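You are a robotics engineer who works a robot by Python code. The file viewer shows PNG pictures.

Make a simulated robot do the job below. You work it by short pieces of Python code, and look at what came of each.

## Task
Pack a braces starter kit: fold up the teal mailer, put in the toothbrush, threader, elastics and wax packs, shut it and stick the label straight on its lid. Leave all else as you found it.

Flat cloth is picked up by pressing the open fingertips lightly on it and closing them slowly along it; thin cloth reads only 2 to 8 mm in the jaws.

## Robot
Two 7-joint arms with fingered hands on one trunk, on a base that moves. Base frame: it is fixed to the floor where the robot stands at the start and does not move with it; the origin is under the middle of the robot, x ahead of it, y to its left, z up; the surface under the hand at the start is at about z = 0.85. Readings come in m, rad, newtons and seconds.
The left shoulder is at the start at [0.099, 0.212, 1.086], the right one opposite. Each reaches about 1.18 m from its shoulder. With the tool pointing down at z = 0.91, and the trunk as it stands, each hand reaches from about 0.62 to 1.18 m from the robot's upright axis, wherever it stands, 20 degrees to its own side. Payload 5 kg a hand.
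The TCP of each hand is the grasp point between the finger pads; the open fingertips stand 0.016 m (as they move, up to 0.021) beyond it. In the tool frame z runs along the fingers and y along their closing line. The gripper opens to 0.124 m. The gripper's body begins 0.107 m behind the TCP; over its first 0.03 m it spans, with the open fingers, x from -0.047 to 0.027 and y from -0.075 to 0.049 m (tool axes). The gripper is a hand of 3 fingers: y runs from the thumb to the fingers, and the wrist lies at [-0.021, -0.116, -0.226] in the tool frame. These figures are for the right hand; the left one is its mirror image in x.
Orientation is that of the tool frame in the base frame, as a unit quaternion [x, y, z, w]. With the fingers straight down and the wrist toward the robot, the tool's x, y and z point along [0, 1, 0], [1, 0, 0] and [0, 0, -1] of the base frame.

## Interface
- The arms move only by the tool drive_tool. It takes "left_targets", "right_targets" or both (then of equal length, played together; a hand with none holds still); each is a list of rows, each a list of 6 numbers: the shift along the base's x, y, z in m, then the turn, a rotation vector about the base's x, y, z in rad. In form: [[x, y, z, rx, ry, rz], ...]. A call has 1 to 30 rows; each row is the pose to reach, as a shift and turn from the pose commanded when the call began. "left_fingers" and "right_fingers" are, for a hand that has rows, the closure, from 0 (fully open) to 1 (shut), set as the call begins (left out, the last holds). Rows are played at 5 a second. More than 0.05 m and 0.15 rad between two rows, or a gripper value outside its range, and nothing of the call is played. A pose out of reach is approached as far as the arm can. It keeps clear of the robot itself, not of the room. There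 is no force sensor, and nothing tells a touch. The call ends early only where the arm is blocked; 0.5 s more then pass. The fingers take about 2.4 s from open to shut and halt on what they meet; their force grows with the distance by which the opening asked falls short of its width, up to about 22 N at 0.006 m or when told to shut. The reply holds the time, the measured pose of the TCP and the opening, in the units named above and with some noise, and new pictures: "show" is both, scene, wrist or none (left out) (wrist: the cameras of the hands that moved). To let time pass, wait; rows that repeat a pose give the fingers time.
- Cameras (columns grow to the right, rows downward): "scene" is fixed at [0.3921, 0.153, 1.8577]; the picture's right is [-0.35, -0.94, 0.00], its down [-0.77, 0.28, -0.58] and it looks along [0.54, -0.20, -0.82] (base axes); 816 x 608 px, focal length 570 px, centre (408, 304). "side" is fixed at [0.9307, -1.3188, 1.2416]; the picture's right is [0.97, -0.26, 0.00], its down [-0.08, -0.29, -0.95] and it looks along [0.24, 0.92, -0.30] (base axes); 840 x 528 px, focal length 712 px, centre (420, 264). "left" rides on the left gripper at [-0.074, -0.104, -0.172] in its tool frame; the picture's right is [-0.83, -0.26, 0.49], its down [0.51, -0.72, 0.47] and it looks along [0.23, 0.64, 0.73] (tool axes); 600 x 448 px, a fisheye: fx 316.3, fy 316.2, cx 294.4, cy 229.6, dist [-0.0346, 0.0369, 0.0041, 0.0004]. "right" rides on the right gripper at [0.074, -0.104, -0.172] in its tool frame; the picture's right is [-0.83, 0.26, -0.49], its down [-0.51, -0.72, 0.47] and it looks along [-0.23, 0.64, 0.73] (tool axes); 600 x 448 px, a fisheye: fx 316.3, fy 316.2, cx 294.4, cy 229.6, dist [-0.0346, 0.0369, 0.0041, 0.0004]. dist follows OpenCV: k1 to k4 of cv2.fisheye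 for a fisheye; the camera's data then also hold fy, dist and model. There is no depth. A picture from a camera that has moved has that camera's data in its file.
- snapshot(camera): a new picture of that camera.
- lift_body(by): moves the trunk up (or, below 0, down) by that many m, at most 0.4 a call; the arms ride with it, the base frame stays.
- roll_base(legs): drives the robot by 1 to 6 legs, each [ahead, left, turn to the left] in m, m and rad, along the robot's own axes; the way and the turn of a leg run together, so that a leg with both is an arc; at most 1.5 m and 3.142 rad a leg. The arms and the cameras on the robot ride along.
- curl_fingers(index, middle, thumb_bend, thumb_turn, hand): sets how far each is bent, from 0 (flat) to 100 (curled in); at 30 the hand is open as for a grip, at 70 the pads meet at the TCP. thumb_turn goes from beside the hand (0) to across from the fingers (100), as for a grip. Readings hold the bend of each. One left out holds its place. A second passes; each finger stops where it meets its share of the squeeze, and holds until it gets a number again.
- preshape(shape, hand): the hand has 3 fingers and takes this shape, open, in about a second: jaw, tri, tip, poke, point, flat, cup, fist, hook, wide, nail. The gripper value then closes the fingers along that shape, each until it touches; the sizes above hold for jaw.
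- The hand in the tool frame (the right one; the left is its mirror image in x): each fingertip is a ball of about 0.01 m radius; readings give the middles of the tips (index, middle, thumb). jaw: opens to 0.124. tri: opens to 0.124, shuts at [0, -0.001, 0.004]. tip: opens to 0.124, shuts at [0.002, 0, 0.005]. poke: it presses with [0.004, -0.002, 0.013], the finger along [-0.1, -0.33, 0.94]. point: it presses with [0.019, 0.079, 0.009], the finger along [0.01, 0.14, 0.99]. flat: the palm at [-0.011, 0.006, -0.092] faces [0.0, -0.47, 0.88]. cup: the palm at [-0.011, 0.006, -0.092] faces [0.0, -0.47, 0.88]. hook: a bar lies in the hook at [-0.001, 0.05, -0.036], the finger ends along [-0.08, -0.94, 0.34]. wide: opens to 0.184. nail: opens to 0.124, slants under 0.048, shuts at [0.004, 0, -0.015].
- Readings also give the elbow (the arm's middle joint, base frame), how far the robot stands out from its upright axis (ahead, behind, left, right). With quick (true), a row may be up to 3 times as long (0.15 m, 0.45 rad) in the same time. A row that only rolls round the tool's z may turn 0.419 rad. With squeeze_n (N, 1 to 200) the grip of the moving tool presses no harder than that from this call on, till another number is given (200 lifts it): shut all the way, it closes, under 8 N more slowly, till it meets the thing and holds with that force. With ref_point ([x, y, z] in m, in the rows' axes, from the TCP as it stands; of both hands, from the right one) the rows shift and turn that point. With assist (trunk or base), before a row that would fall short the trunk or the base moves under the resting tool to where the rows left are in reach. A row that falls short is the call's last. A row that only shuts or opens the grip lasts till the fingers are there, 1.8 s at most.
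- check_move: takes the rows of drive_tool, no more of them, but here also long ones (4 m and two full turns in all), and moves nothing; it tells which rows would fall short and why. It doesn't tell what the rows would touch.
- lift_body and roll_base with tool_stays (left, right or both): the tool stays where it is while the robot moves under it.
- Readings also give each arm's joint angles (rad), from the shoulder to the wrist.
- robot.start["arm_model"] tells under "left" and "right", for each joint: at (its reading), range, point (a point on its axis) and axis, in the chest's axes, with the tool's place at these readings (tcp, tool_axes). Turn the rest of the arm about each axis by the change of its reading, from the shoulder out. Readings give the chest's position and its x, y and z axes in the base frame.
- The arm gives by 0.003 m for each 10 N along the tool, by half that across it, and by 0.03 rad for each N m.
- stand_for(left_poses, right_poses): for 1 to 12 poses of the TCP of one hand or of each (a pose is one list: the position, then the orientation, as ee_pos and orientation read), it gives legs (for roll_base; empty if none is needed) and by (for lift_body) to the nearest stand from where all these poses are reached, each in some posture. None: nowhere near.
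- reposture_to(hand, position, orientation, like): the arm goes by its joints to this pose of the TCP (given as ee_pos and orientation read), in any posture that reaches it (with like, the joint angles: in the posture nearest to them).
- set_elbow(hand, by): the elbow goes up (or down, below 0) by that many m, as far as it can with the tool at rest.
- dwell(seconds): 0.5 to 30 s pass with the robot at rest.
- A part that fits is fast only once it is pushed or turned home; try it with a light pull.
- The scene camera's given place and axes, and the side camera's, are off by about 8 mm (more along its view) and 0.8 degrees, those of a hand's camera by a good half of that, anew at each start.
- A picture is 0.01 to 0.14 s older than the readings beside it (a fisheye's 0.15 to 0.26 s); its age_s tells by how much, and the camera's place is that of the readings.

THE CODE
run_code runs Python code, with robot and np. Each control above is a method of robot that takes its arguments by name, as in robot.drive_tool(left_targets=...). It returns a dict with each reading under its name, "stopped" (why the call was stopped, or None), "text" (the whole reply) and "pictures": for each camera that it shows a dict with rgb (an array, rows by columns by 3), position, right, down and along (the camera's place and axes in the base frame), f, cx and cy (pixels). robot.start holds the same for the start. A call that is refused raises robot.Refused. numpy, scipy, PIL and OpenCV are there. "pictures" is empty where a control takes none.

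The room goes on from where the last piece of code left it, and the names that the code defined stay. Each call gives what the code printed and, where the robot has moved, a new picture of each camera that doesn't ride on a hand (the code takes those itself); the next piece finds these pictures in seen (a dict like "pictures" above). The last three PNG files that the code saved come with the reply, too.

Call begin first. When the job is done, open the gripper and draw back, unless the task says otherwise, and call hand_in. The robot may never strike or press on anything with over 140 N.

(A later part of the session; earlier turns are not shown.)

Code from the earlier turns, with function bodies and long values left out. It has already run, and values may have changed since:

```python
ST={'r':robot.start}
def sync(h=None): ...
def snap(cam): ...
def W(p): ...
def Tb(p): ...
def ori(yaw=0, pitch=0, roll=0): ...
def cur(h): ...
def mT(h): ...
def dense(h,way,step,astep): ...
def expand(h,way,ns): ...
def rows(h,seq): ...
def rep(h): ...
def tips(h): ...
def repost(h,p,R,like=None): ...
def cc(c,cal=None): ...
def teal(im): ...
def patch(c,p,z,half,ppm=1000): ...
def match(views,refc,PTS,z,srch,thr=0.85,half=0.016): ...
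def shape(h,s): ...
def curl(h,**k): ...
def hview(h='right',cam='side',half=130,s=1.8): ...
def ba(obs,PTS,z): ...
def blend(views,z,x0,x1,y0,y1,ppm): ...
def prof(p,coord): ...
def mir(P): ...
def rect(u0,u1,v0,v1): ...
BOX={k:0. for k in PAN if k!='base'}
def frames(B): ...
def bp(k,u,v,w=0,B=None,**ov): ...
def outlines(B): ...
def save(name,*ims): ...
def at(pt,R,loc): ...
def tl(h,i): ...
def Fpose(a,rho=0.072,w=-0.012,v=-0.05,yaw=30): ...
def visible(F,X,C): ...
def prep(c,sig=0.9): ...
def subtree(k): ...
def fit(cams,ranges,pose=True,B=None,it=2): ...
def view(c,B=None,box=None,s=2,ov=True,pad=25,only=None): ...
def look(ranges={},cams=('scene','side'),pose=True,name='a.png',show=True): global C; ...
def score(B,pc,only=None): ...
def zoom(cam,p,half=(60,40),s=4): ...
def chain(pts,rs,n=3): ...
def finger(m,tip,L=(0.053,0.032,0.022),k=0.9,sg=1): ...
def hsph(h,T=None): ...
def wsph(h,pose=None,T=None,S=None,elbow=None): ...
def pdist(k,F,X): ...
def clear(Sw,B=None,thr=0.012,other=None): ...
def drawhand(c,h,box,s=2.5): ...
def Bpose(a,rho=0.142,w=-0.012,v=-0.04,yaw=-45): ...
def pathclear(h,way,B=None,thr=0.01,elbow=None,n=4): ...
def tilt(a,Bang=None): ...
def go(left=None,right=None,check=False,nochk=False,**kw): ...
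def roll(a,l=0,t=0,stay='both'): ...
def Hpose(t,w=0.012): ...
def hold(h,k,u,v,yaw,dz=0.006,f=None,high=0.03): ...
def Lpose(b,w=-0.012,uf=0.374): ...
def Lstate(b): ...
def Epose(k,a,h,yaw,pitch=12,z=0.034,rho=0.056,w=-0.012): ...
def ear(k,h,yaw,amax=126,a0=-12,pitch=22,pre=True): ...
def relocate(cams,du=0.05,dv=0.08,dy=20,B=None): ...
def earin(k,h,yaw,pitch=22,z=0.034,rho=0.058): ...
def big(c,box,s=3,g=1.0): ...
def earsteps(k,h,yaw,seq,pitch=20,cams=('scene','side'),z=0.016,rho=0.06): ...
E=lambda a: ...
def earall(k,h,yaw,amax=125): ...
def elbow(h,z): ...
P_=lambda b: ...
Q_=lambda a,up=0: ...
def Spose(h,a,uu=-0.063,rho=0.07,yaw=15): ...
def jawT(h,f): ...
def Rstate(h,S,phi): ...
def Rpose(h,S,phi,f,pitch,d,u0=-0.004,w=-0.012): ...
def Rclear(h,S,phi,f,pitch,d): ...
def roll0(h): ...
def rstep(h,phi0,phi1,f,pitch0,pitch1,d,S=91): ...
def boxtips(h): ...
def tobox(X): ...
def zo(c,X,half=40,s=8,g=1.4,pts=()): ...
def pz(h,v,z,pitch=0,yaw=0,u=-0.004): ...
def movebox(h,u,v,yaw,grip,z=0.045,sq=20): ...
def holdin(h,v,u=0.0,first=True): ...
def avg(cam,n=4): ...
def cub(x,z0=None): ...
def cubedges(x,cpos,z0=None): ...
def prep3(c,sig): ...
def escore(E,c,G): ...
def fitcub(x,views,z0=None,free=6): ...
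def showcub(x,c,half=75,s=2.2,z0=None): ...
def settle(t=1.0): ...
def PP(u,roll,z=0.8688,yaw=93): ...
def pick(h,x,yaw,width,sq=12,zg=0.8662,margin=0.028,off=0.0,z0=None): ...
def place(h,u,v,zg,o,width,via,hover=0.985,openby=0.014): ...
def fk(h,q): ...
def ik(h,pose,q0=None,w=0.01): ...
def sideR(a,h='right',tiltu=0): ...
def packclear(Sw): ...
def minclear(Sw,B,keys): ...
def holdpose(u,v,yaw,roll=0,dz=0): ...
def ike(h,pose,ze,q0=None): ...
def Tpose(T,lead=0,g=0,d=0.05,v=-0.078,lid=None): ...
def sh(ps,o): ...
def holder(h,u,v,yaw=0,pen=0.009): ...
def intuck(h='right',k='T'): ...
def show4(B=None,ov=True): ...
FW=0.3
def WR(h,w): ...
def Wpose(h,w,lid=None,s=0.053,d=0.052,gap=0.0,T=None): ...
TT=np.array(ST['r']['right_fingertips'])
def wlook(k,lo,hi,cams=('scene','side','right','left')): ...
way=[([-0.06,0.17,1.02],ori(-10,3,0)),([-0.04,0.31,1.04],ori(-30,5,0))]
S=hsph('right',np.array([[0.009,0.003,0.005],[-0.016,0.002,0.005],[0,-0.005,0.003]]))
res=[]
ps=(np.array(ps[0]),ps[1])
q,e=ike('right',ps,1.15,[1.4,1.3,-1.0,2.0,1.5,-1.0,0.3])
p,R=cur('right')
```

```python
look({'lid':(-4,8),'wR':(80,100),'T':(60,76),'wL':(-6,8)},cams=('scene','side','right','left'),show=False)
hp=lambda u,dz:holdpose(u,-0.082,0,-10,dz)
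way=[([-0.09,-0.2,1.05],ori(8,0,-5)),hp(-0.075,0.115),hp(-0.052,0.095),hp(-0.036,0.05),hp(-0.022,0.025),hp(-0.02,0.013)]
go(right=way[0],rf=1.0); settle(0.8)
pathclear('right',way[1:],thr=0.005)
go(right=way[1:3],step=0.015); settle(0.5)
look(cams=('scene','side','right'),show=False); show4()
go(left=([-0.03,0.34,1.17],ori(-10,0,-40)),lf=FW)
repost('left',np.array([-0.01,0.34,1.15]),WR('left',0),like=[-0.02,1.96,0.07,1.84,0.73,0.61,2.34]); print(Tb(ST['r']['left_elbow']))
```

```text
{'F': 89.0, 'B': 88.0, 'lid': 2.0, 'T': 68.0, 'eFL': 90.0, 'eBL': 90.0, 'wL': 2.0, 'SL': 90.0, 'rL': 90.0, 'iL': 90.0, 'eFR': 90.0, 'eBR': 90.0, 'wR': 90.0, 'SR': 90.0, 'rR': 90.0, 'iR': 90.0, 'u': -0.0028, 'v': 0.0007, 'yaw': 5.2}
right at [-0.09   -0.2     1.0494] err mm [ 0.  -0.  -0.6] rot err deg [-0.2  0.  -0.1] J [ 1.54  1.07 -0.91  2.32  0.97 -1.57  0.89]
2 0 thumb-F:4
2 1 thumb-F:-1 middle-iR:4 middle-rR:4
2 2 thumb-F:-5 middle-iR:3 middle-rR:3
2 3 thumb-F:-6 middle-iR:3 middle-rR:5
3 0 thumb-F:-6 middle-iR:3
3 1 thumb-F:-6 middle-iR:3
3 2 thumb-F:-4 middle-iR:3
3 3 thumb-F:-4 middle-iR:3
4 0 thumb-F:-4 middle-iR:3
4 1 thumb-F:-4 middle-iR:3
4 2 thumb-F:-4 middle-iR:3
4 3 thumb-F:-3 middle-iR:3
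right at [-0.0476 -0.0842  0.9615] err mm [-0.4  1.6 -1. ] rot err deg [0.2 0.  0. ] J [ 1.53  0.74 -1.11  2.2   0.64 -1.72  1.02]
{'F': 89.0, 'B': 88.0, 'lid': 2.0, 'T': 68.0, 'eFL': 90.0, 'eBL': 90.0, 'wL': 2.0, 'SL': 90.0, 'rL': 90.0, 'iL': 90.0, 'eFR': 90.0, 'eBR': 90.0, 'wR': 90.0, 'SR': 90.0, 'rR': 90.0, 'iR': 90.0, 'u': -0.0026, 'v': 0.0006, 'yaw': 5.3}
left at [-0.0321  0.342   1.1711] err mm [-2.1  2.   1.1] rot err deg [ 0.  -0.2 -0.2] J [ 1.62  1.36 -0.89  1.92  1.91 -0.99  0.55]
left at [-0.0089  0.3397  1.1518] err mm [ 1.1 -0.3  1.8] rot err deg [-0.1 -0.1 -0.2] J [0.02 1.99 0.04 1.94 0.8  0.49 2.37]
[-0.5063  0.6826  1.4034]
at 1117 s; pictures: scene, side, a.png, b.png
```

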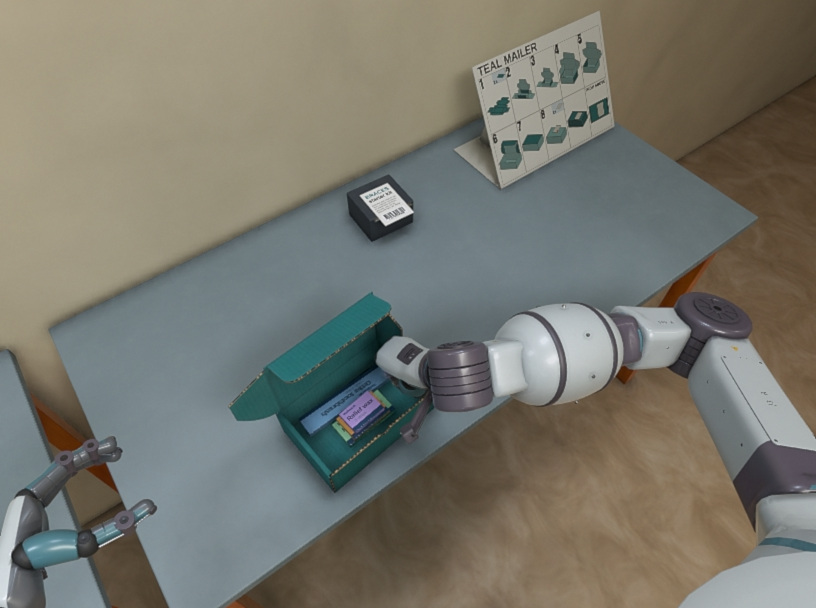

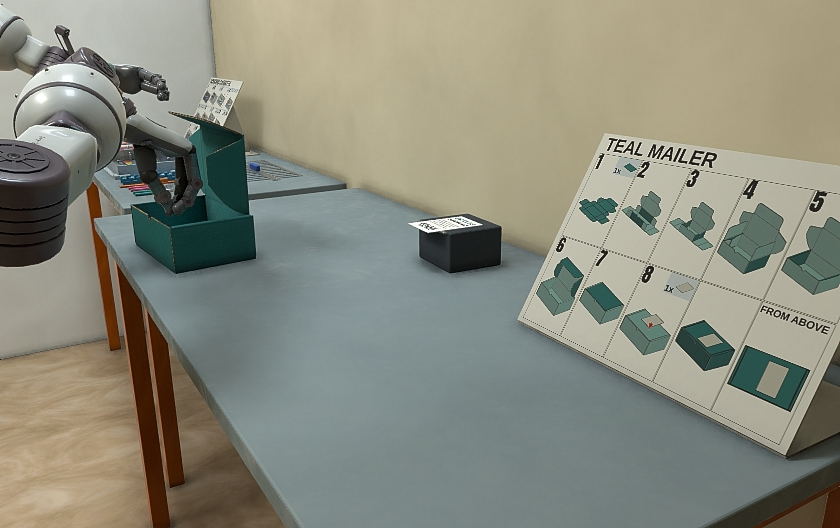

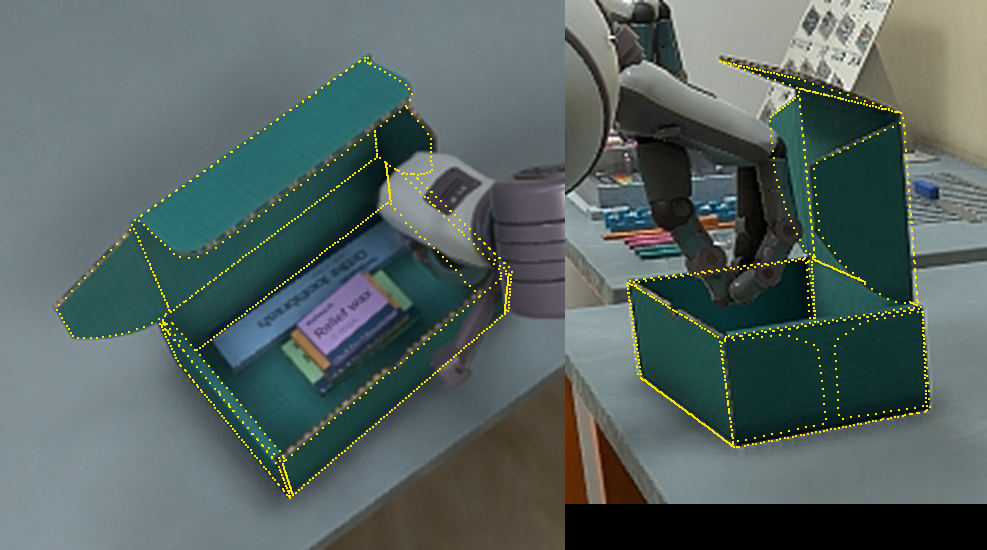

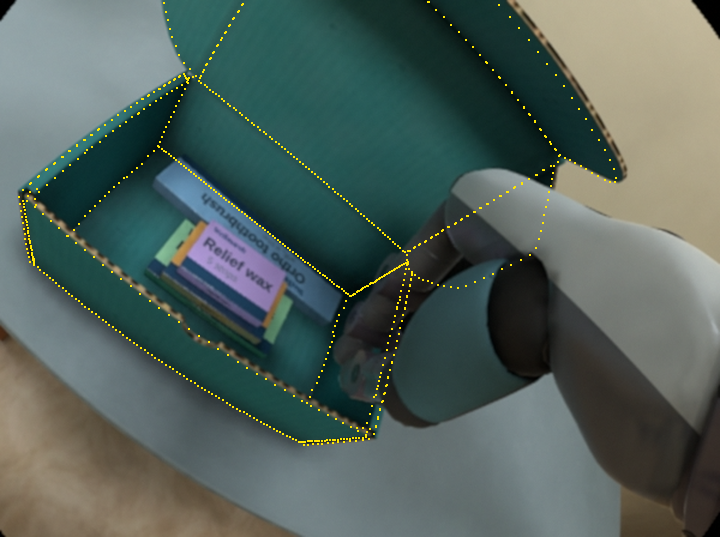

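```python
print(ST['r']['right_fingertips'],Tb(ST['r']['right_elbow']))
elbow('right',1.12)
hp=lambda u,dz:holdpose(u,-0.081,0,-10,dz)
way=[hp(-0.036,0.082),hp(-0.022,0.055),hp(-0.014,0.03),hp(-0.014,0.013)]
pathclear('right',way,thr=0.004); print(packclear(wsph('right',hp(-0.014,0))))
```

```text
[[0.0074, 0.0053, 0.0042], [-0.015, 0.0016, 0.0027], [0.0002, -0.0056, 0.0031]] [-0.3085 -0.4832  1.0729]
right elbow [-0.2969 -0.4955  1.12  ] [1.686, 0.789, -1.292, 2.201, 0.703, -1.639, 1.119]
[0.0064 0.003  0.0087]
at 1118 s; pictures: scene, side
```

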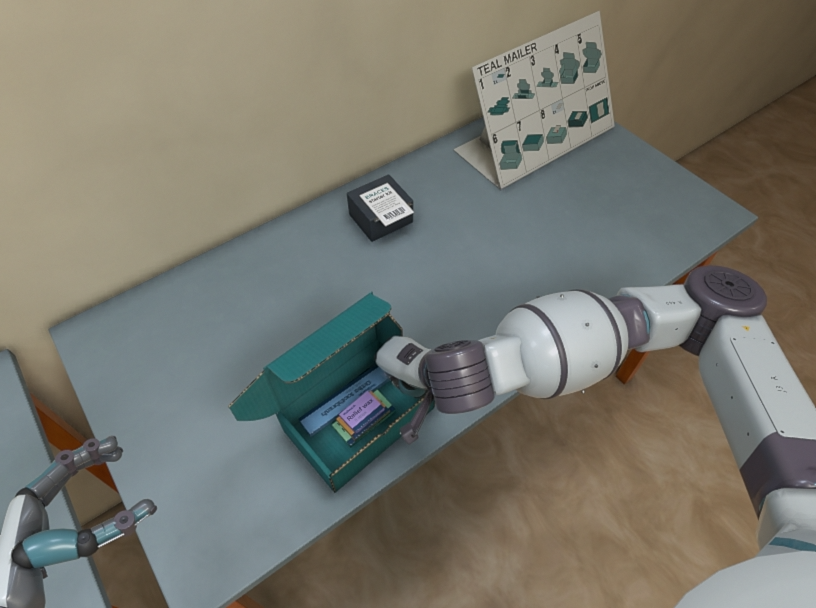

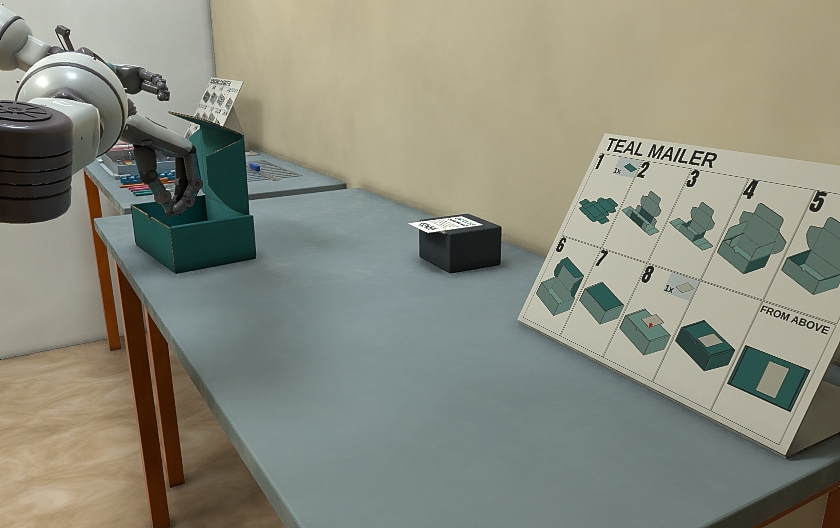

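```python
go(right=way,step=0.008,quiet=True); settle(0.5); boxtips('right')
assert mT('right')[0][2]-cur('right')[0][2]<0.003
go(right=hp(-0.014,-0.009),step=0.005,quiet=True); settle(0.5); boxtips('right'); print(Tb(ST['r']['right_elbow']))
look(cams=('scene','side','left','right'),show=False)
p0=Wpose('left',0,gap=0.015)
way=[(p0[0]+[-0.02,0.10,0.07],p0[1]),(p0[0]+[0,0.06,0],p0[1]),p0]
pathclear('left',way,thr=0.008)
go(left=way[:2],step=0.02); settle(0.5); print(Tb(ST['r']['left_elbow']).round(3))
go(left=way[2],step=0.01,quiet=True); settle(0.5); print(clear(wsph('left'),thr=0.03))
TT=np.array(ST['r']['left_fingertips'])
go(left=[Wpose('left',0,T=TT),Wpose('left',12,6,T=TT),Wpose('left',25,10,T=TT)],step=0.005,quiet=True); settle(0.5)
wlook('wL',0,50); show4()
```

```text
err [0.5 1.  0.2] [[-0.008, -0.0735, 0.0234], [-0.0118, -0.0953, 0.0286], [-0.019, -0.0804, 0.0255]] 0.0
err [ 0.2  1.9 11.6] [[-0.0082, -0.0725, 0.0129], [-0.0121, -0.0944, 0.0179], [-0.0206, -0.0807, 0.0154]] 0.0
[-0.3037 -0.4825  1.082 ]
{'F': 89.0, 'B': 88.0, 'lid': 2.0, 'T': 68.0, 'eFL': 90.0, 'eBL': 90.0, 'wL': 2.0, 'SL': 90.0, 'rL': 90.0, 'iL': 90.0, 'eFR': 90.0, 'eBR': 90.0, 'wR': 90.0, 'SR': 90.0, 'rR': 90.0, 'iR': 90.0, 'u': -0.0017, 'v': 0.0014, 'yaw': 5.2}
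left at [0.0392 0.2293 1.0091] err mm [ 1.5  0.6 -1.1] rot err deg [ 0.1 -0.1 -0.1] J [-0.76  2.04  0.7   1.87  1.23  0.37  1.8 ]
[-0.391  0.657  1.292]
middle-wL:16 index-wL:19
{'F': 89.0, 'B': 88.0, 'lid': 11.0, 'T': 68.0, 'eFL': 90.0, 'eBL': 90.0, 'wL': 20.0, 'SL': 90.0, 'rL': 90.0, 'iL': 90.0, 'eFR': 90.0, 'eBR': 90.0, 'wR': 90.0, 'SR': 90.0, 'rR': 90.0, 'iR': 90.0, 'u': -0.003, 'v': 0.0013, 'yaw': 4.8}
{'F': 89.0, 'B': 88.0, 'lid': 11.0, 'T': 68.0, 'eFL': 90.0, 'eBL': 90.0, 'wL': 22.0, 'SL': 90.0, 'rL': 90.0, 'iL': 90.0, 'eFR': 90.0, 'eBR': 90.0, 'wR': 90.0, 'SR': 90.0, 'rR': 90.0, 'iR': 90.0, 'u': -0.0029, 'v': 0.0011, 'yaw': 4.8}
tips on wing [[0.0766, 0.0479, 0.0137], [0.0529, 0.0553, 0.0118]] [42.0, 42.0, 43.0, 99.0]
at 1138 s; pictures: scene, side, a.png, b.png
```

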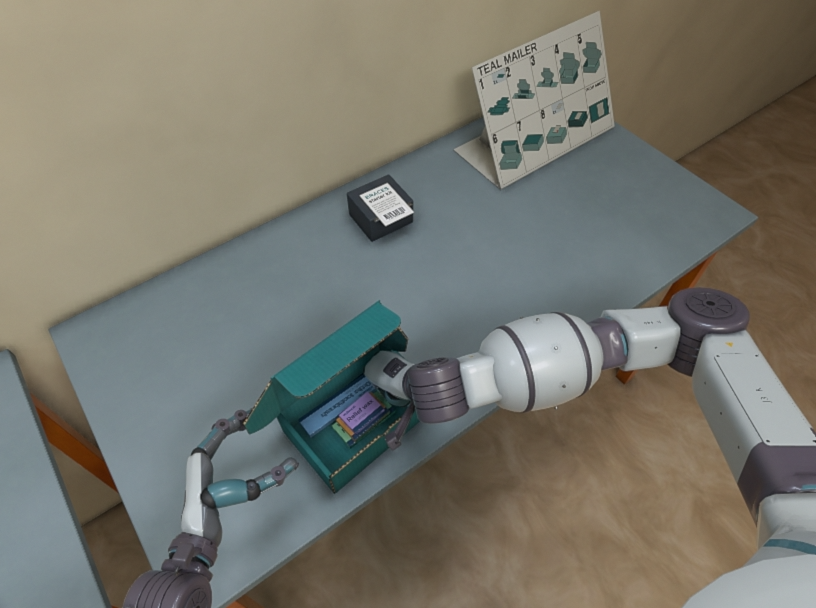

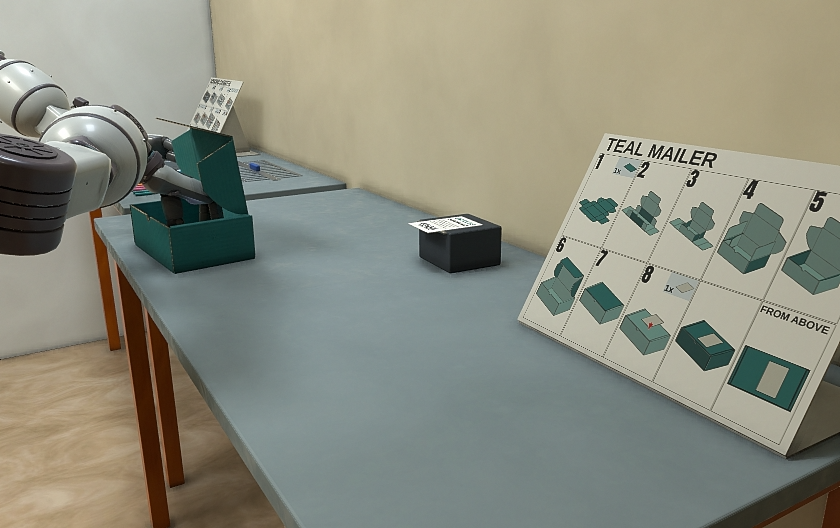

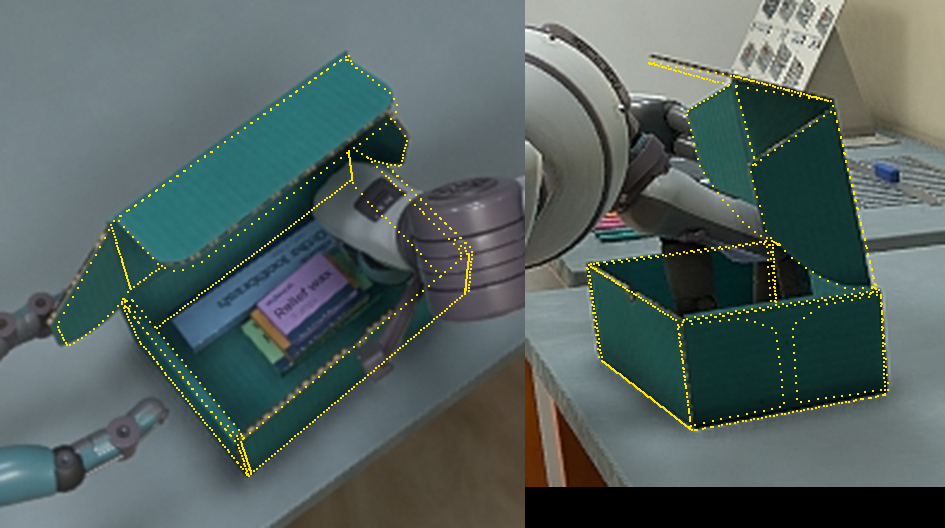

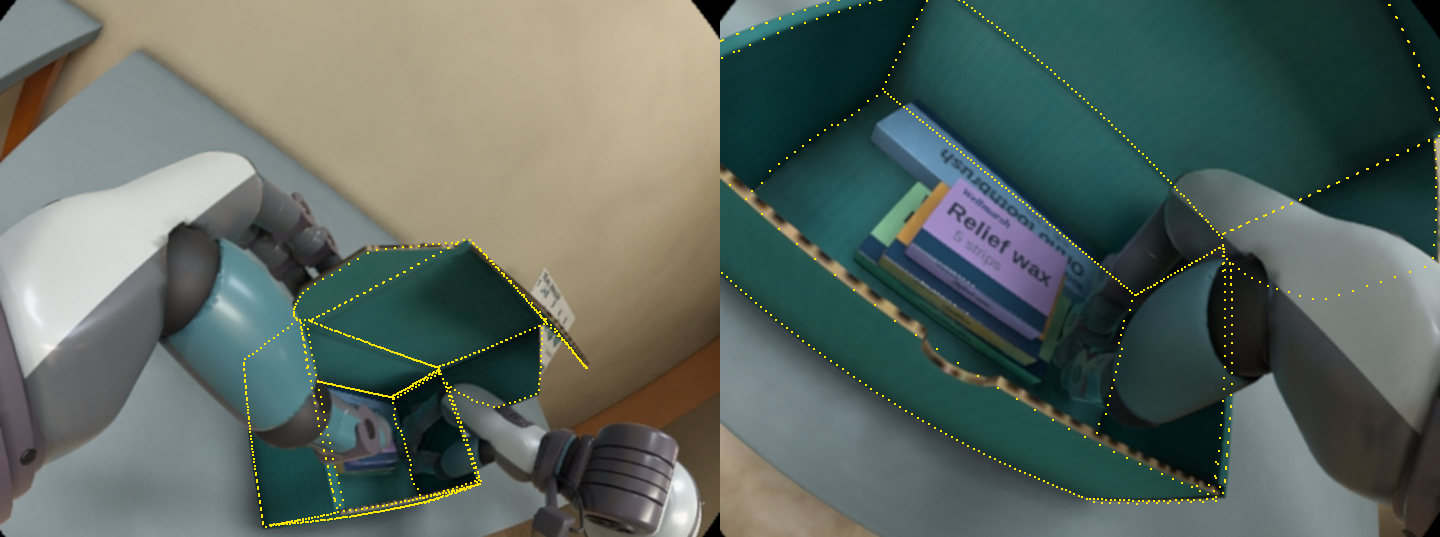

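```python
BOX['T']=66
for w,dl in ((40,2),(58,0),(75,-2),(92,-5),(106,-3)):
    w0=BOX['wL']; l0=BOX['lid']
    go(left=[Wpose('left',w0+(w-w0)*t,l0+dl*t,T=TT,s=0.055,d=0.053) for t in(0.5,1)],step=0.005,astep=0.04,quiet=True); settle(0.5)
    y0=BOX['yaw']; wlook('wL',w-25,w+12); print(Tb(ST['r']['left_elbow']).round(2),clear(wsph('left'),thr=0.015,other=wsph('right')))
    if abs(BOX['yaw']-y0)>2.5 or BOX['lid']>22 or BOX['wL']<w-16: break
show4()
```

```text
{'F': 89.0, 'B': 88.0, 'lid': 12.0, 'T': 66.0, 'eFL': 90.0, 'eBL': 90.0, 'wL': 34.0, 'SL': 90.0, 'rL': 90.0, 'iL': 90.0, 'eFR': 90.0, 'eBR': 90.0, 'wR': 90.0, 'SR': 90.0, 'rR': 90.0, 'iR': 90.0, 'u': -0.0034, 'v': 0.0012, 'yaw': 4.9}
{'F': 89.0, 'B': 88.0, 'lid': 12.0, 'T': 66.0, 'eFL': 90.0, 'eBL': 90.0, 'wL': 34.0, 'SL': 90.0, 'rL': 90.0, 'iL': 90.0, 'eFR': 90.0, 'eBR': 90.0, 'wR': 90.0, 'SR': 90.0, 'rR': 90.0, 'iR': 90.0, 'u': -0.0032, 'v': 0.0006, 'yaw': 4.8}
tips on wing [[0.0763, 0.0489, 0.0091], [0.0533, 0.0563, 0.0081]] [42.0, 42.0, 43.0, 99.0]
[-0.39  0.66  1.28] middle-wL:-3 index-wL:-2
{'F': 89.0, 'B': 88.0, 'lid': 13.0, 'T': 66.0, 'eFL': 90.0, 'eBL': 90.0, 'wL': 55.0, 'SL': 90.0, 'rL': 90.0, 'iL': 90.0, 'eFR': 90.0, 'eBR': 90.0, 'wR': 90.0, 'SR': 90.0, 'rR': 90.0, 'iR': 90.0, 'u': -0.0038, 'v': 0.0007, 'yaw': 5.0}
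{'F': 89.0, 'B': 88.0, 'lid': 12.0, 'T': 66.0, 'eFL': 90.0, 'eBL': 90.0, 'wL': 52.0, 'SL': 90.0, 'rL': 90.0, 'iL': 90.0, 'eFR': 90.0, 'eBR': 90.0, 'wR': 90.0, 'SR': 90.0, 'rR': 90.0, 'iR': 90.0, 'u': -0.0037, 'v': 0.0005, 'yaw': 5.0}
tips on wing [[0.0758, 0.0483, 0.008], [0.0533, 0.0545, 0.0094]] [42.0, 42.0, 43.0, 99.0]
[-0.39  0.66  1.27] index-wL:-3 middle-wL:-2
{'F': 89.0, 'B': 88.0, 'lid': 9.0, 'T': 66.0, 'eFL': 90.0, 'eBL': 90.0, 'wL': 73.0, 'SL': 90.0, 'rL': 90.0, 'iL': 90.0, 'eFR': 90.0, 'eBR': 90.0, 'wR': 90.0, 'SR': 90.0, 'rR': 90.0, 'iR': 90.0, 'u': -0.0055, 'v': 0.0004, 'yaw': 6.2}
{'F': 89.0, 'B': 88.0, 'lid': 9.0, 'T': 66.0, 'eFL': 90.0, 'eBL': 90.0, 'wL': 73.0, 'SL': 90.0, 'rL': 90.0, 'iL': 90.0, 'eFR': 90.0, 'eBR': 90.0, 'wR': 90.0, 'SR': 90.0, 'rR': 90.0, 'iR': 90.0, 'u': -0.0055, 'v': 0.0007, 'yaw': 6.2}
tips on wing [[0.075, 0.0447, 0.0113], [0.0528, 0.0495, 0.0152]] [42.0, 42.0, 43.0, 99.0]
[-0.37  0.65  1.28] index-wL:0 middle-wL:4
{'F': 89.0, 'B': 88.0, 'lid': 7.0, 'T': 66.0, 'eFL': 90.0, 'eBL': 90.0, 'wL': 93.0, 'SL': 90.0, 'rL': 90.0, 'iL': 90.0, 'eFR': 90.0, 'eBR': 90.0, 'wR': 90.0, 'SR': 90.0, 'rR': 90.0, 'iR': 90.0, 'u': -0.006, 'v': 0.0003, 'yaw': 6.5}
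{'F': 89.0, 'B': 88.0, 'lid': 7.0, 'T': 66.0, 'eFL': 90.0, 'eBL': 90.0, 'wL': 93.0, 'SL': 90.0, 'rL': 90.0, 'iL': 90.0, 'eFR': 90.0, 'eBR': 90.0, 'wR': 90.0, 'SR': 90.0, 'rR': 90.0, 'iR': 90.0, 'u': -0.006, 'v': 0.0002, 'yaw': 6.6}
tips on wing [[0.0807, 0.045, 0.0149], [0.0569, 0.0485, 0.0201]] [42.0, 42.0, 43.0, 99.0]
[-0.34  0.63  1.29] index-wL:3 middle-wL:9
{'F': 89.0, 'B': 88.0, 'lid': 6.0, 'T': 66.0, 'eFL': 90.0, 'eBL': 90.0, 'wL': 106.0, 'SL': 90.0, 'rL': 90.0, 'iL': 90.0, 'eFR': 90.0, 'eBR': 90.0, 'wR': 90.0, 'SR': 90.0, 'rR': 90.0, 'iR': 90.0, 'u': -0.0057, 'v': 0.0, 'yaw': 6.3}
{'F': 89.0, 'B': 88.0, 'lid': 6.0, 'T': 66.0, 'eFL': 90.0, 'eBL': 90.0, 'wL': 106.0, 'SL': 90.0, 'rL': 90.0, 'iL': 90.0, 'eFR': 90.0, 'eBR': 90.0, 'wR': 90.0, 'SR': 90.0, 'rR': 90.0, 'iR': 90.0, 'u': -0.0058, 'v': 0.0001, 'yaw': 6.4}
tips on wing [[0.0786, 0.0491, 0.0133], [0.0557, 0.0513, 0.0187]] [42.0, 42.0, 43.0, 99.0]
[-0.32  0.61  1.29] index-wL:2 middle-wL:7
at 1172 s; pictures: scene, side, a.png, b.png
```

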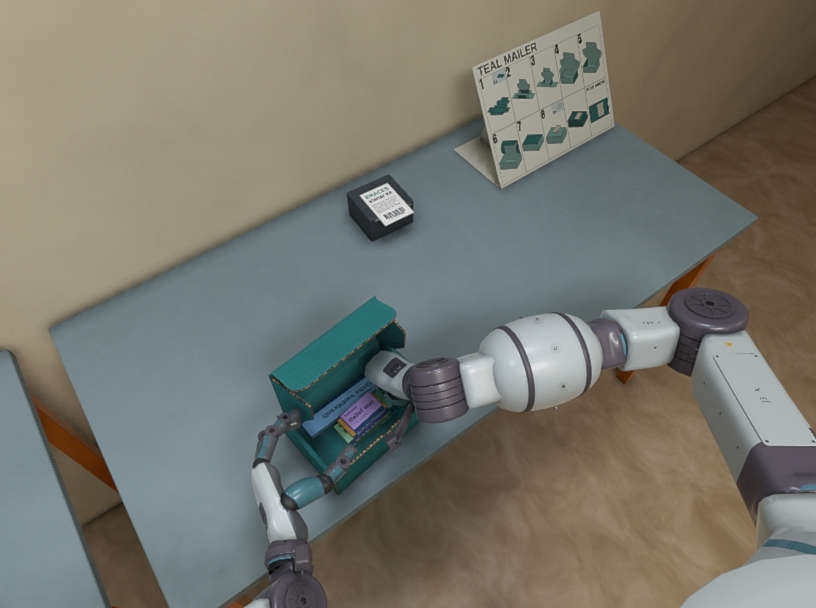

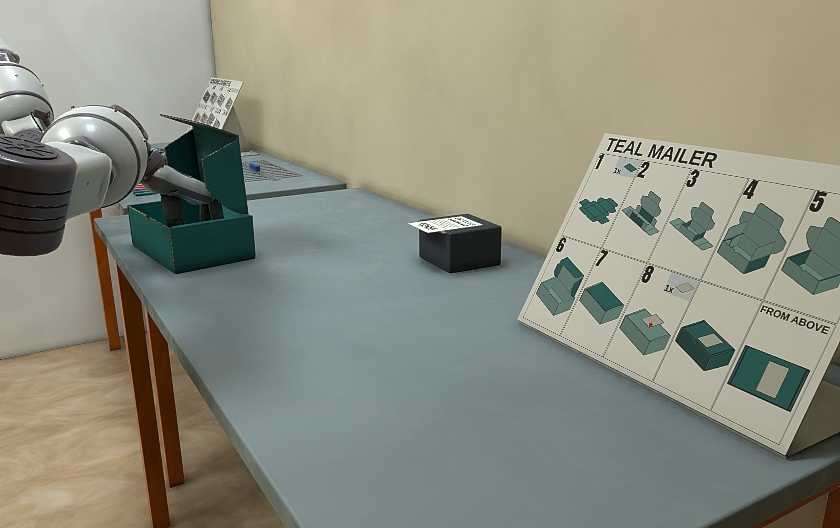

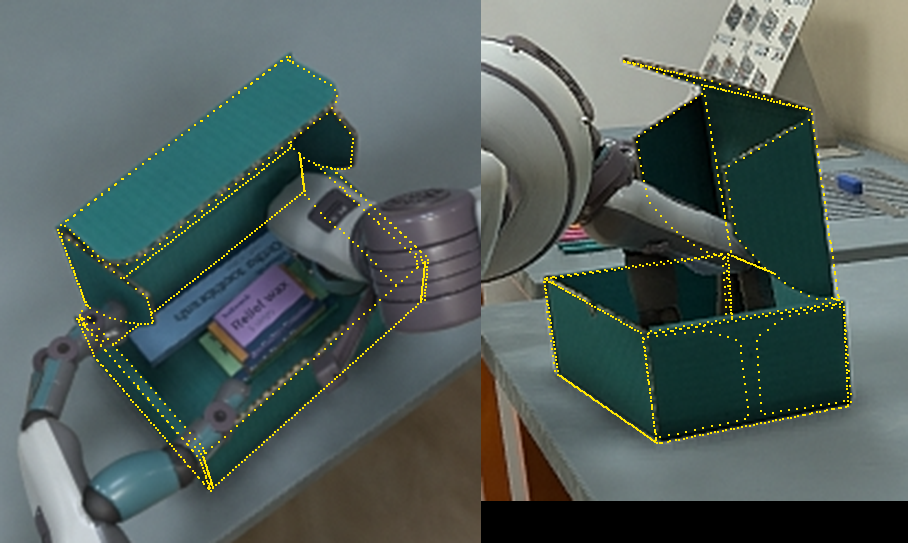

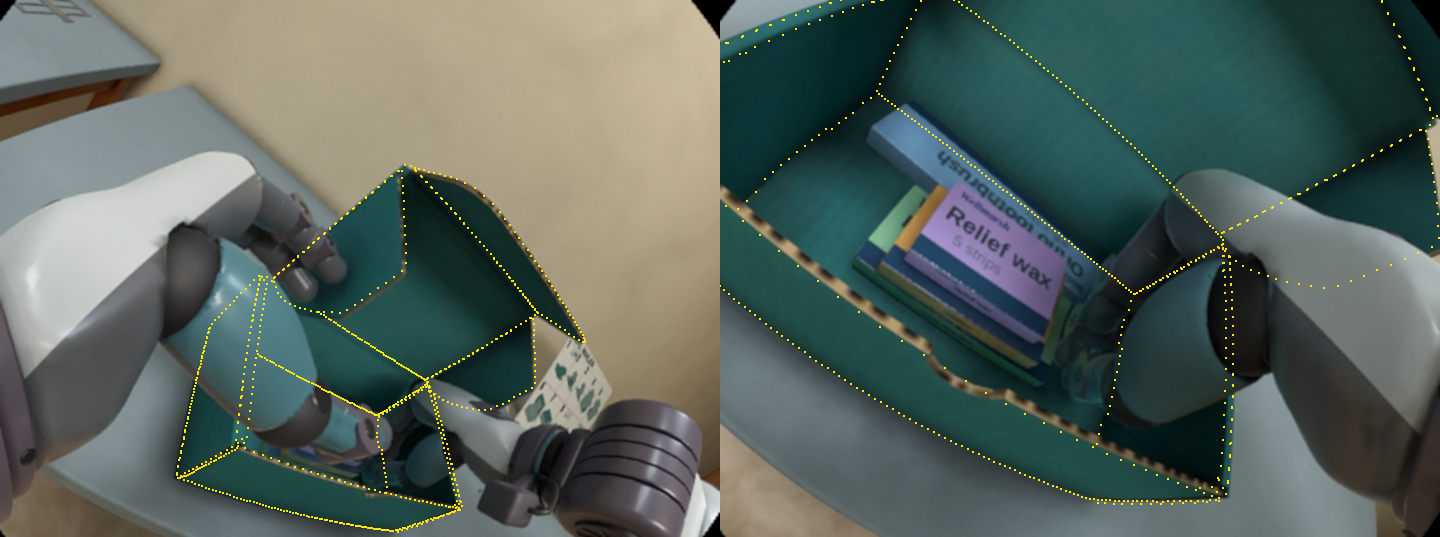

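```python
go(left=[Wpose('left',w,l,T=TT,s=0.055,d=0.054) for w,l in((113,3),(121,1))],step=0.005,astep=0.04,quiet=True); settle(0.7); rep('left')
wlook('wL',105,135)
go(left=[Wpose('left',w,l,T=TT,s=0.055,d=0.054) for w,l in((105,3),(90,3))]+[Wpose('left',88,3,T=TT,gap=0.05)],step=0.008,astep=0.05,quiet=True); settle(1.0)
wlook('wL',70,105); show4()
```

```text
left at [-0.0389  0.0749  1.0054] err mm [ 0.2 -1.1 -0.7] rot err deg [-0.2 -0.1 -0.1] J [-0.86  2.31  0.71  2.3   2.62  1.08  0.48]
{'F': 89.0, 'B': 88.0, 'lid': 3.0, 'T': 66.0, 'eFL': 90.0, 'eBL': 90.0, 'wL': 124.0, 'SL': 90.0, 'rL': 90.0, 'iL': 90.0, 'eFR': 90.0, 'eBR': 90.0, 'wR': 90.0, 'SR': 90.0, 'rR': 90.0, 'iR': 90.0, 'u': -0.0059, 'v': 0.0002, 'yaw': 6.6}
{'F': 89.0, 'B': 88.0, 'lid': 3.0, 'T': 66.0, 'eFL': 90.0, 'eBL': 90.0, 'wL': 125.0, 'SL': 90.0, 'rL': 90.0, 'iL': 90.0, 'eFR': 90.0, 'eBR': 90.0, 'wR': 90.0, 'SR': 90.0, 'rR': 90.0, 'iR': 90.0, 'u': -0.0058, 'v': 0.0002, 'yaw': 6.5}
tips on wing [[0.0796, 0.0523, 0.013], [0.0553, 0.0519, 0.0182]] [42.0, 42.0, 43.0, 99.0]
{'F': 89.0, 'B': 88.0, 'lid': 3.0, 'T': 66.0, 'eFL': 90.0, 'eBL': 90.0, 'wL': 96.0, 'SL': 90.0, 'rL': 90.0, 'iL': 90.0, 'eFR': 90.0, 'eBR': 90.0, 'wR': 90.0, 'SR': 90.0, 'rR': 90.0, 'iR': 90.0, 'u': -0.0058, 'v': 0.0002, 'yaw': 6.5}
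{'F': 89.0, 'B': 88.0, 'lid': 3.0, 'T': 66.0, 'eFL': 90.0, 'eBL': 90.0, 'wL': 100.0, 'SL': 90.0, 'rL': 90.0, 'iL': 90.0, 'eFR': 90.0, 'eBR': 90.0, 'wR': 90.0, 'SR': 90.0, 'rR': 90.0, 'iR': 90.0, 'u': -0.0057, 'v': 0.0002, 'yaw': 6.5}
tips on wing [[0.0768, 0.0373, 0.0725], [0.0525, 0.0381, 0.0775]] [42.0, 42.0, 43.0, 99.0]
at 1188 s; pictures: scene, side, a.png, b.png
```

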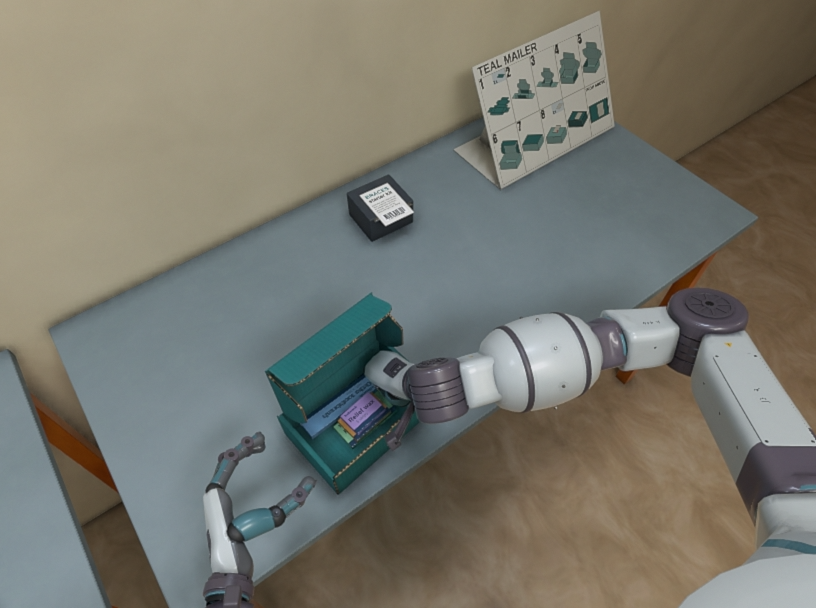

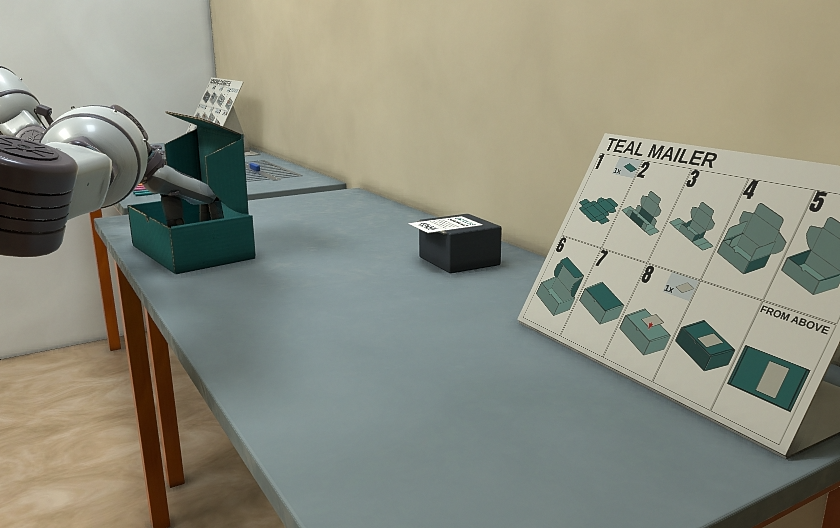

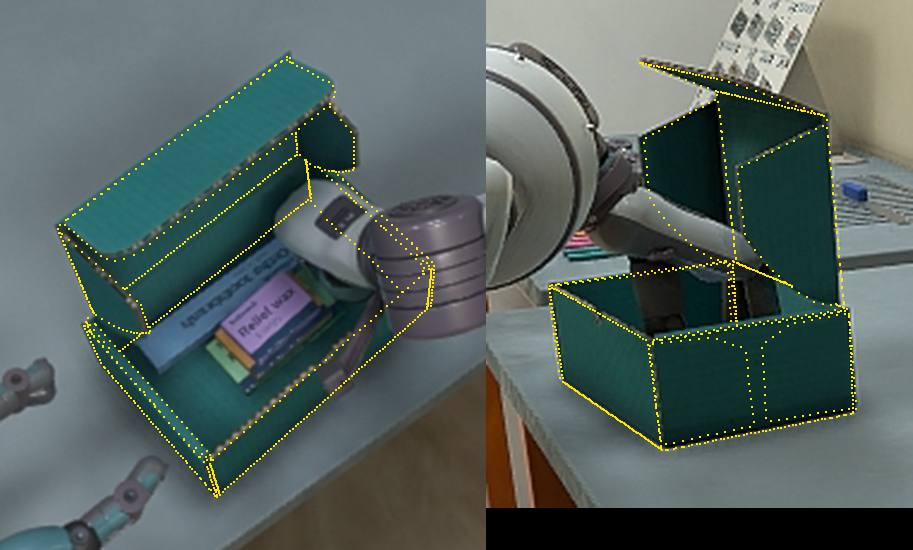

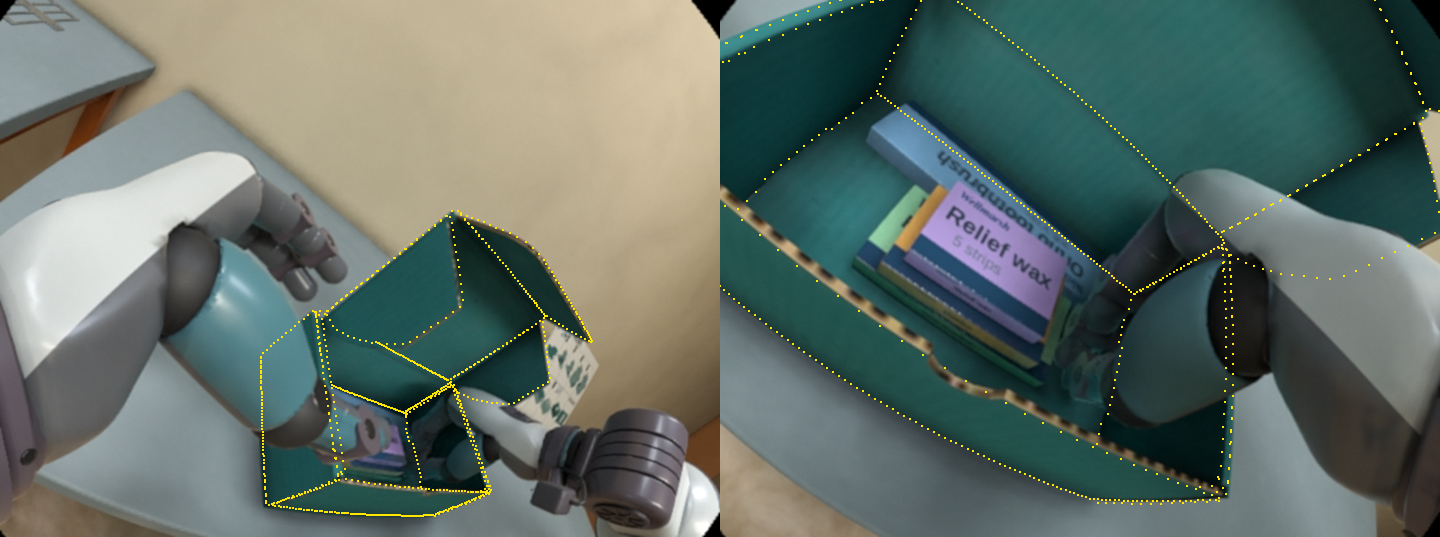

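```python
hp=lambda u,dz:holdpose(u,-0.081,0,-10,dz)
p,R=cur('right')
way=[(p+[0,0,0.02],R),(p+[0,0,0.04],R),(p+[-0.008,0,0.065],R),(p+[-0.022,0,0.092],R),(p+[-0.04,0,0.112],R),(p+[-0.075,0,0.13],R)]
pathclear('right',way,thr=0.002)
go(right=way,step=0.01,quiet=True)
p,R=cur('left'); go(left=(p+[0,0.08,0.05],R),quiet=True)
go(right=([-0.06,-0.2,1.03],ori(5,25,25))); settle(0.8)
look({'lid':(-2,8),'T':(58,72),'wL':(85,105),'wR':(80,98),'F':(85,93),'B':(85,93)},cams=('scene','side','left','right'),show=False); show4()
```

```text
0 0 index-base:-6 index-TABLE:-4 thumb-base:-1 middle-base:0 thumb-TABLE:1 middle-TABLE:2
0 1 index-base:-1 index-TABLE:1
right at [-0.0599 -0.1991  1.0298] err mm [ 0.1  0.9 -0.2] rot err deg [0.1 0.  0.1] J [ 1.35  1.38 -1.04  2.38  0.46 -0.75  1.56]
{'F': 88.0, 'B': 88.0, 'lid': 3.0, 'T': 65.0, 'eFL': 90.0, 'eBL': 90.0, 'wL': 95.0, 'SL': 90.0, 'rL': 90.0, 'iL': 90.0, 'eFR': 90.0, 'eBR': 90.0, 'wR': 88.0, 'SR': 90.0, 'rR': 90.0, 'iR': 90.0, 'u': -0.0059, 'v': 0.0002, 'yaw': 6.6}
at 1199 s; pictures: scene, side, a.png, b.png
```

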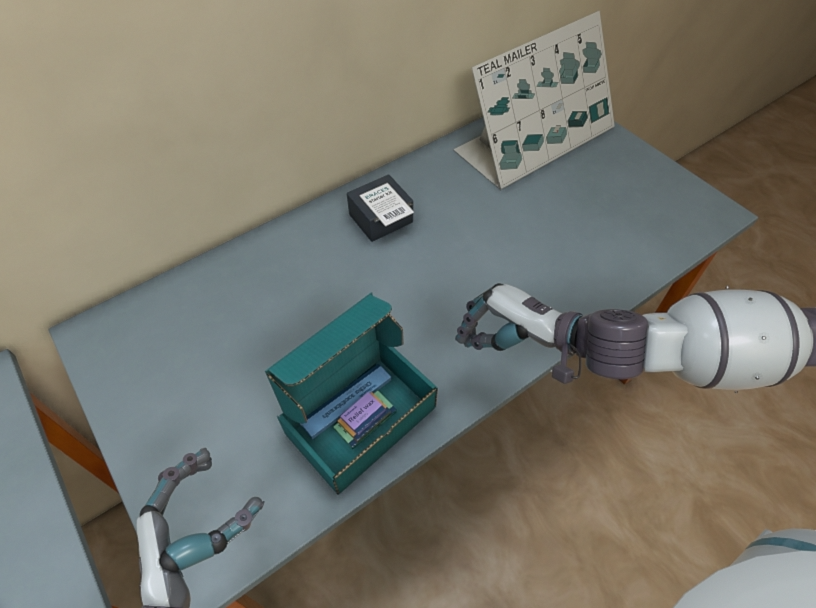

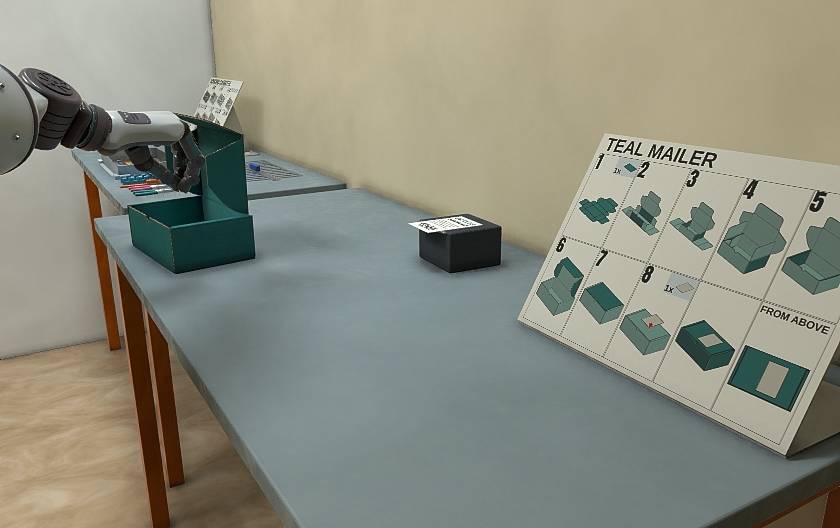

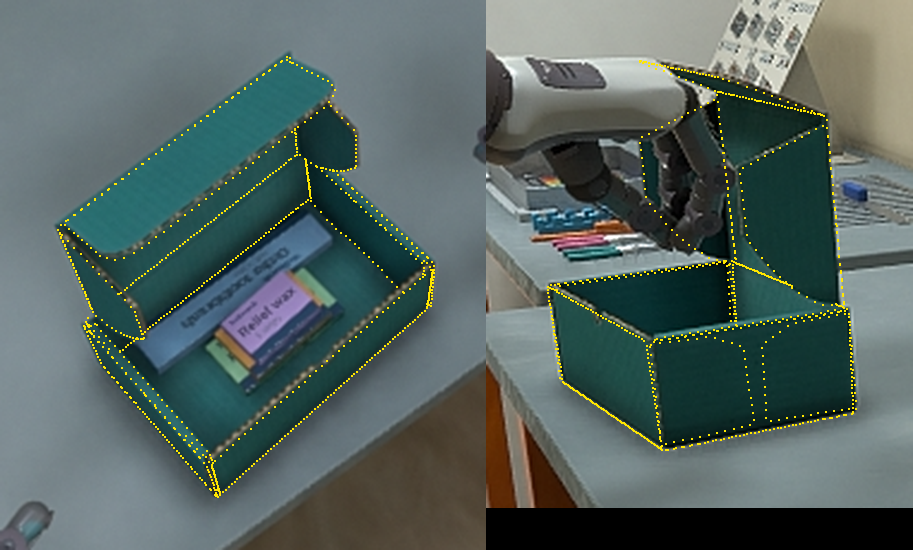

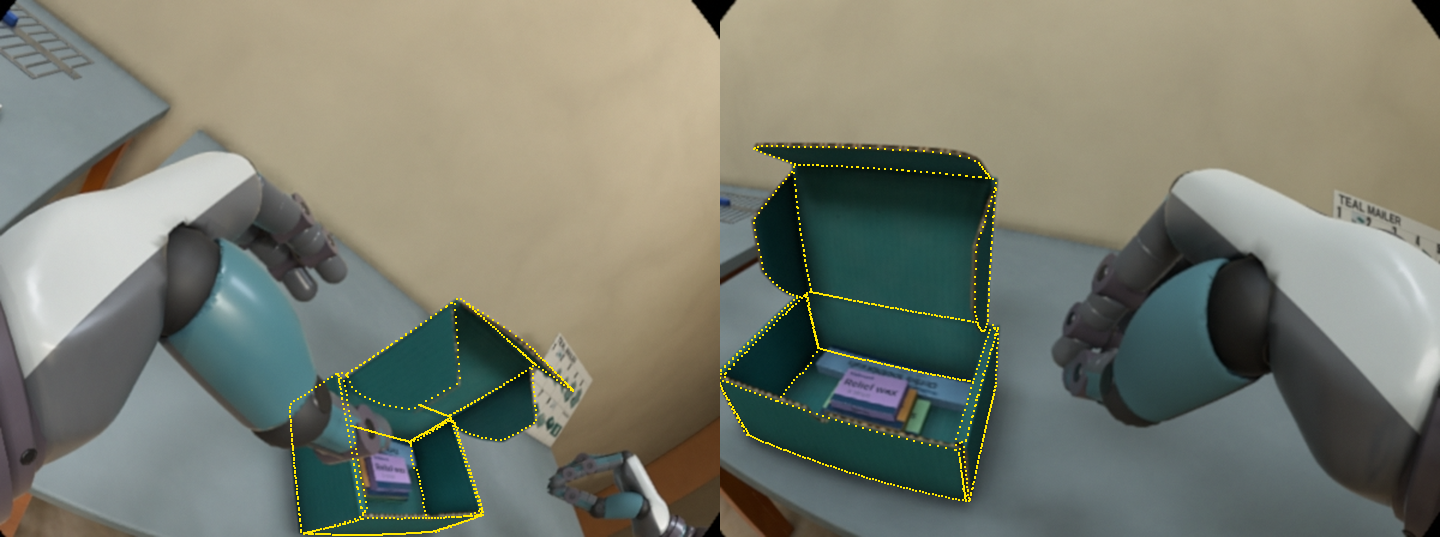

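```python
shape('left','wide')
WT={}
for f in (0.0,0.1,0.18,0.0):
    go(left=cur('left'),lf=f,quiet=True); settle(0.7); WT[f]=np.array(ST['r']['left_fingertips']); print(f,WT[f].tolist(),ST['r']['left_finger_gap'],ST['r']['left_bend'])
go(right=cur('right'),rf=0.25,quiet=True); settle(1.2)
VT={}
for b in (62,55,40,20):
    r=curl('right',index=40,middle=40,thumb_bend=b,thumb_turn=100); settle(0.5); VT[b]=np.array(ST['r']['right_fingertips']); print(VT[b].tolist())
```

```text
left wide [17.0, 16.0, 0.0, 100.0] [[-0.0094, 0.0977, -0.0172], [0.0147, 0.1016, -0.0169], [-0.0001, -0.1009, -0.0176]] 0.1763
0.0 [[-0.009, 0.1013, -0.0194], [0.015, 0.1022, -0.018], [-0.0012, -0.1036, -0.0198]] 0.1838 [15.0, 16.0, 0.0, 100.0]
0.1 [[-0.0085, 0.0926, -0.0093], [0.0155, 0.0921, -0.0088], [0.0005, -0.0938, -0.0105]] 0.1666 [20.0, 21.0, 0.0, 100.0]
0.18 [[-0.0071, 0.0853, -0.0047], [0.0166, 0.0867, -0.0034], [0.0004, -0.0853, -0.006]] 0.1509 [25.0, 24.0, 0.0, 100.0]
0.0 [[-0.0089, 0.1007, -0.0193], [0.0166, 0.1017, -0.0189], [-0.0007, -0.1033, -0.0199]] 0.1833 [15.0, 16.0, 0.0, 100.0]
right {'index': 40, 'middle': 40, 'thumb_bend': 62, 'thumb_turn': 100} [40.0, 40.0, 49.0, 100.0] [[0.008, 0.0558, 0.0053], [-0.0151, 0.0562, 0.0051], [-0.0001, -0.0239, 0.0037]]
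[[0.008, 0.0558, 0.0053], [-0.0151, 0.0562, 0.0051], [0.0001, -0.0233, 0.0041]]
right {'index': 40, 'middle': 40, 'thumb_bend': 55, 'thumb_turn': 100} [40.0, 40.0, 50.0, 100.0] [[0.008, 0.0558, 0.0053], [-0.0151, 0.0562, 0.0051], [0.0, -0.0336, 0.0033]]
[[0.008, 0.0558, 0.0053], [-0.0151, 0.0562, 0.0051], [0.0, -0.0336, 0.0033]]
right {'index': 40, 'middle': 40, 'thumb_bend': 40, 'thumb_turn': 100} [40.0, 40.0, 40.0, 99.0] [[0.008, 0.0558, 0.0053], [-0.0151, 0.0562, 0.0051], [0.0, -0.0569, 0.0039]]
[[0.008, 0.0558, 0.0053], [-0.0151, 0.0562, 0.0051], [0.0, -0.0569, 0.0039]]
right {'index': 40, 'middle': 40, 'thumb_bend': 20, 'thumb_turn': 100} [40.0, 40.0, 25.0, 98.0] [[0.008, 0.0558, 0.0053], [-0.0151, 0.0562, 0.0051], [0.0011, -0.082, -0.0008]]
[[0.008, 0.0558, 0.0053], [-0.0151, 0.0562, 0.0051], [0.0014, -0.0822, -0.0021]]
at 1218 s; pictures: scene, side
```

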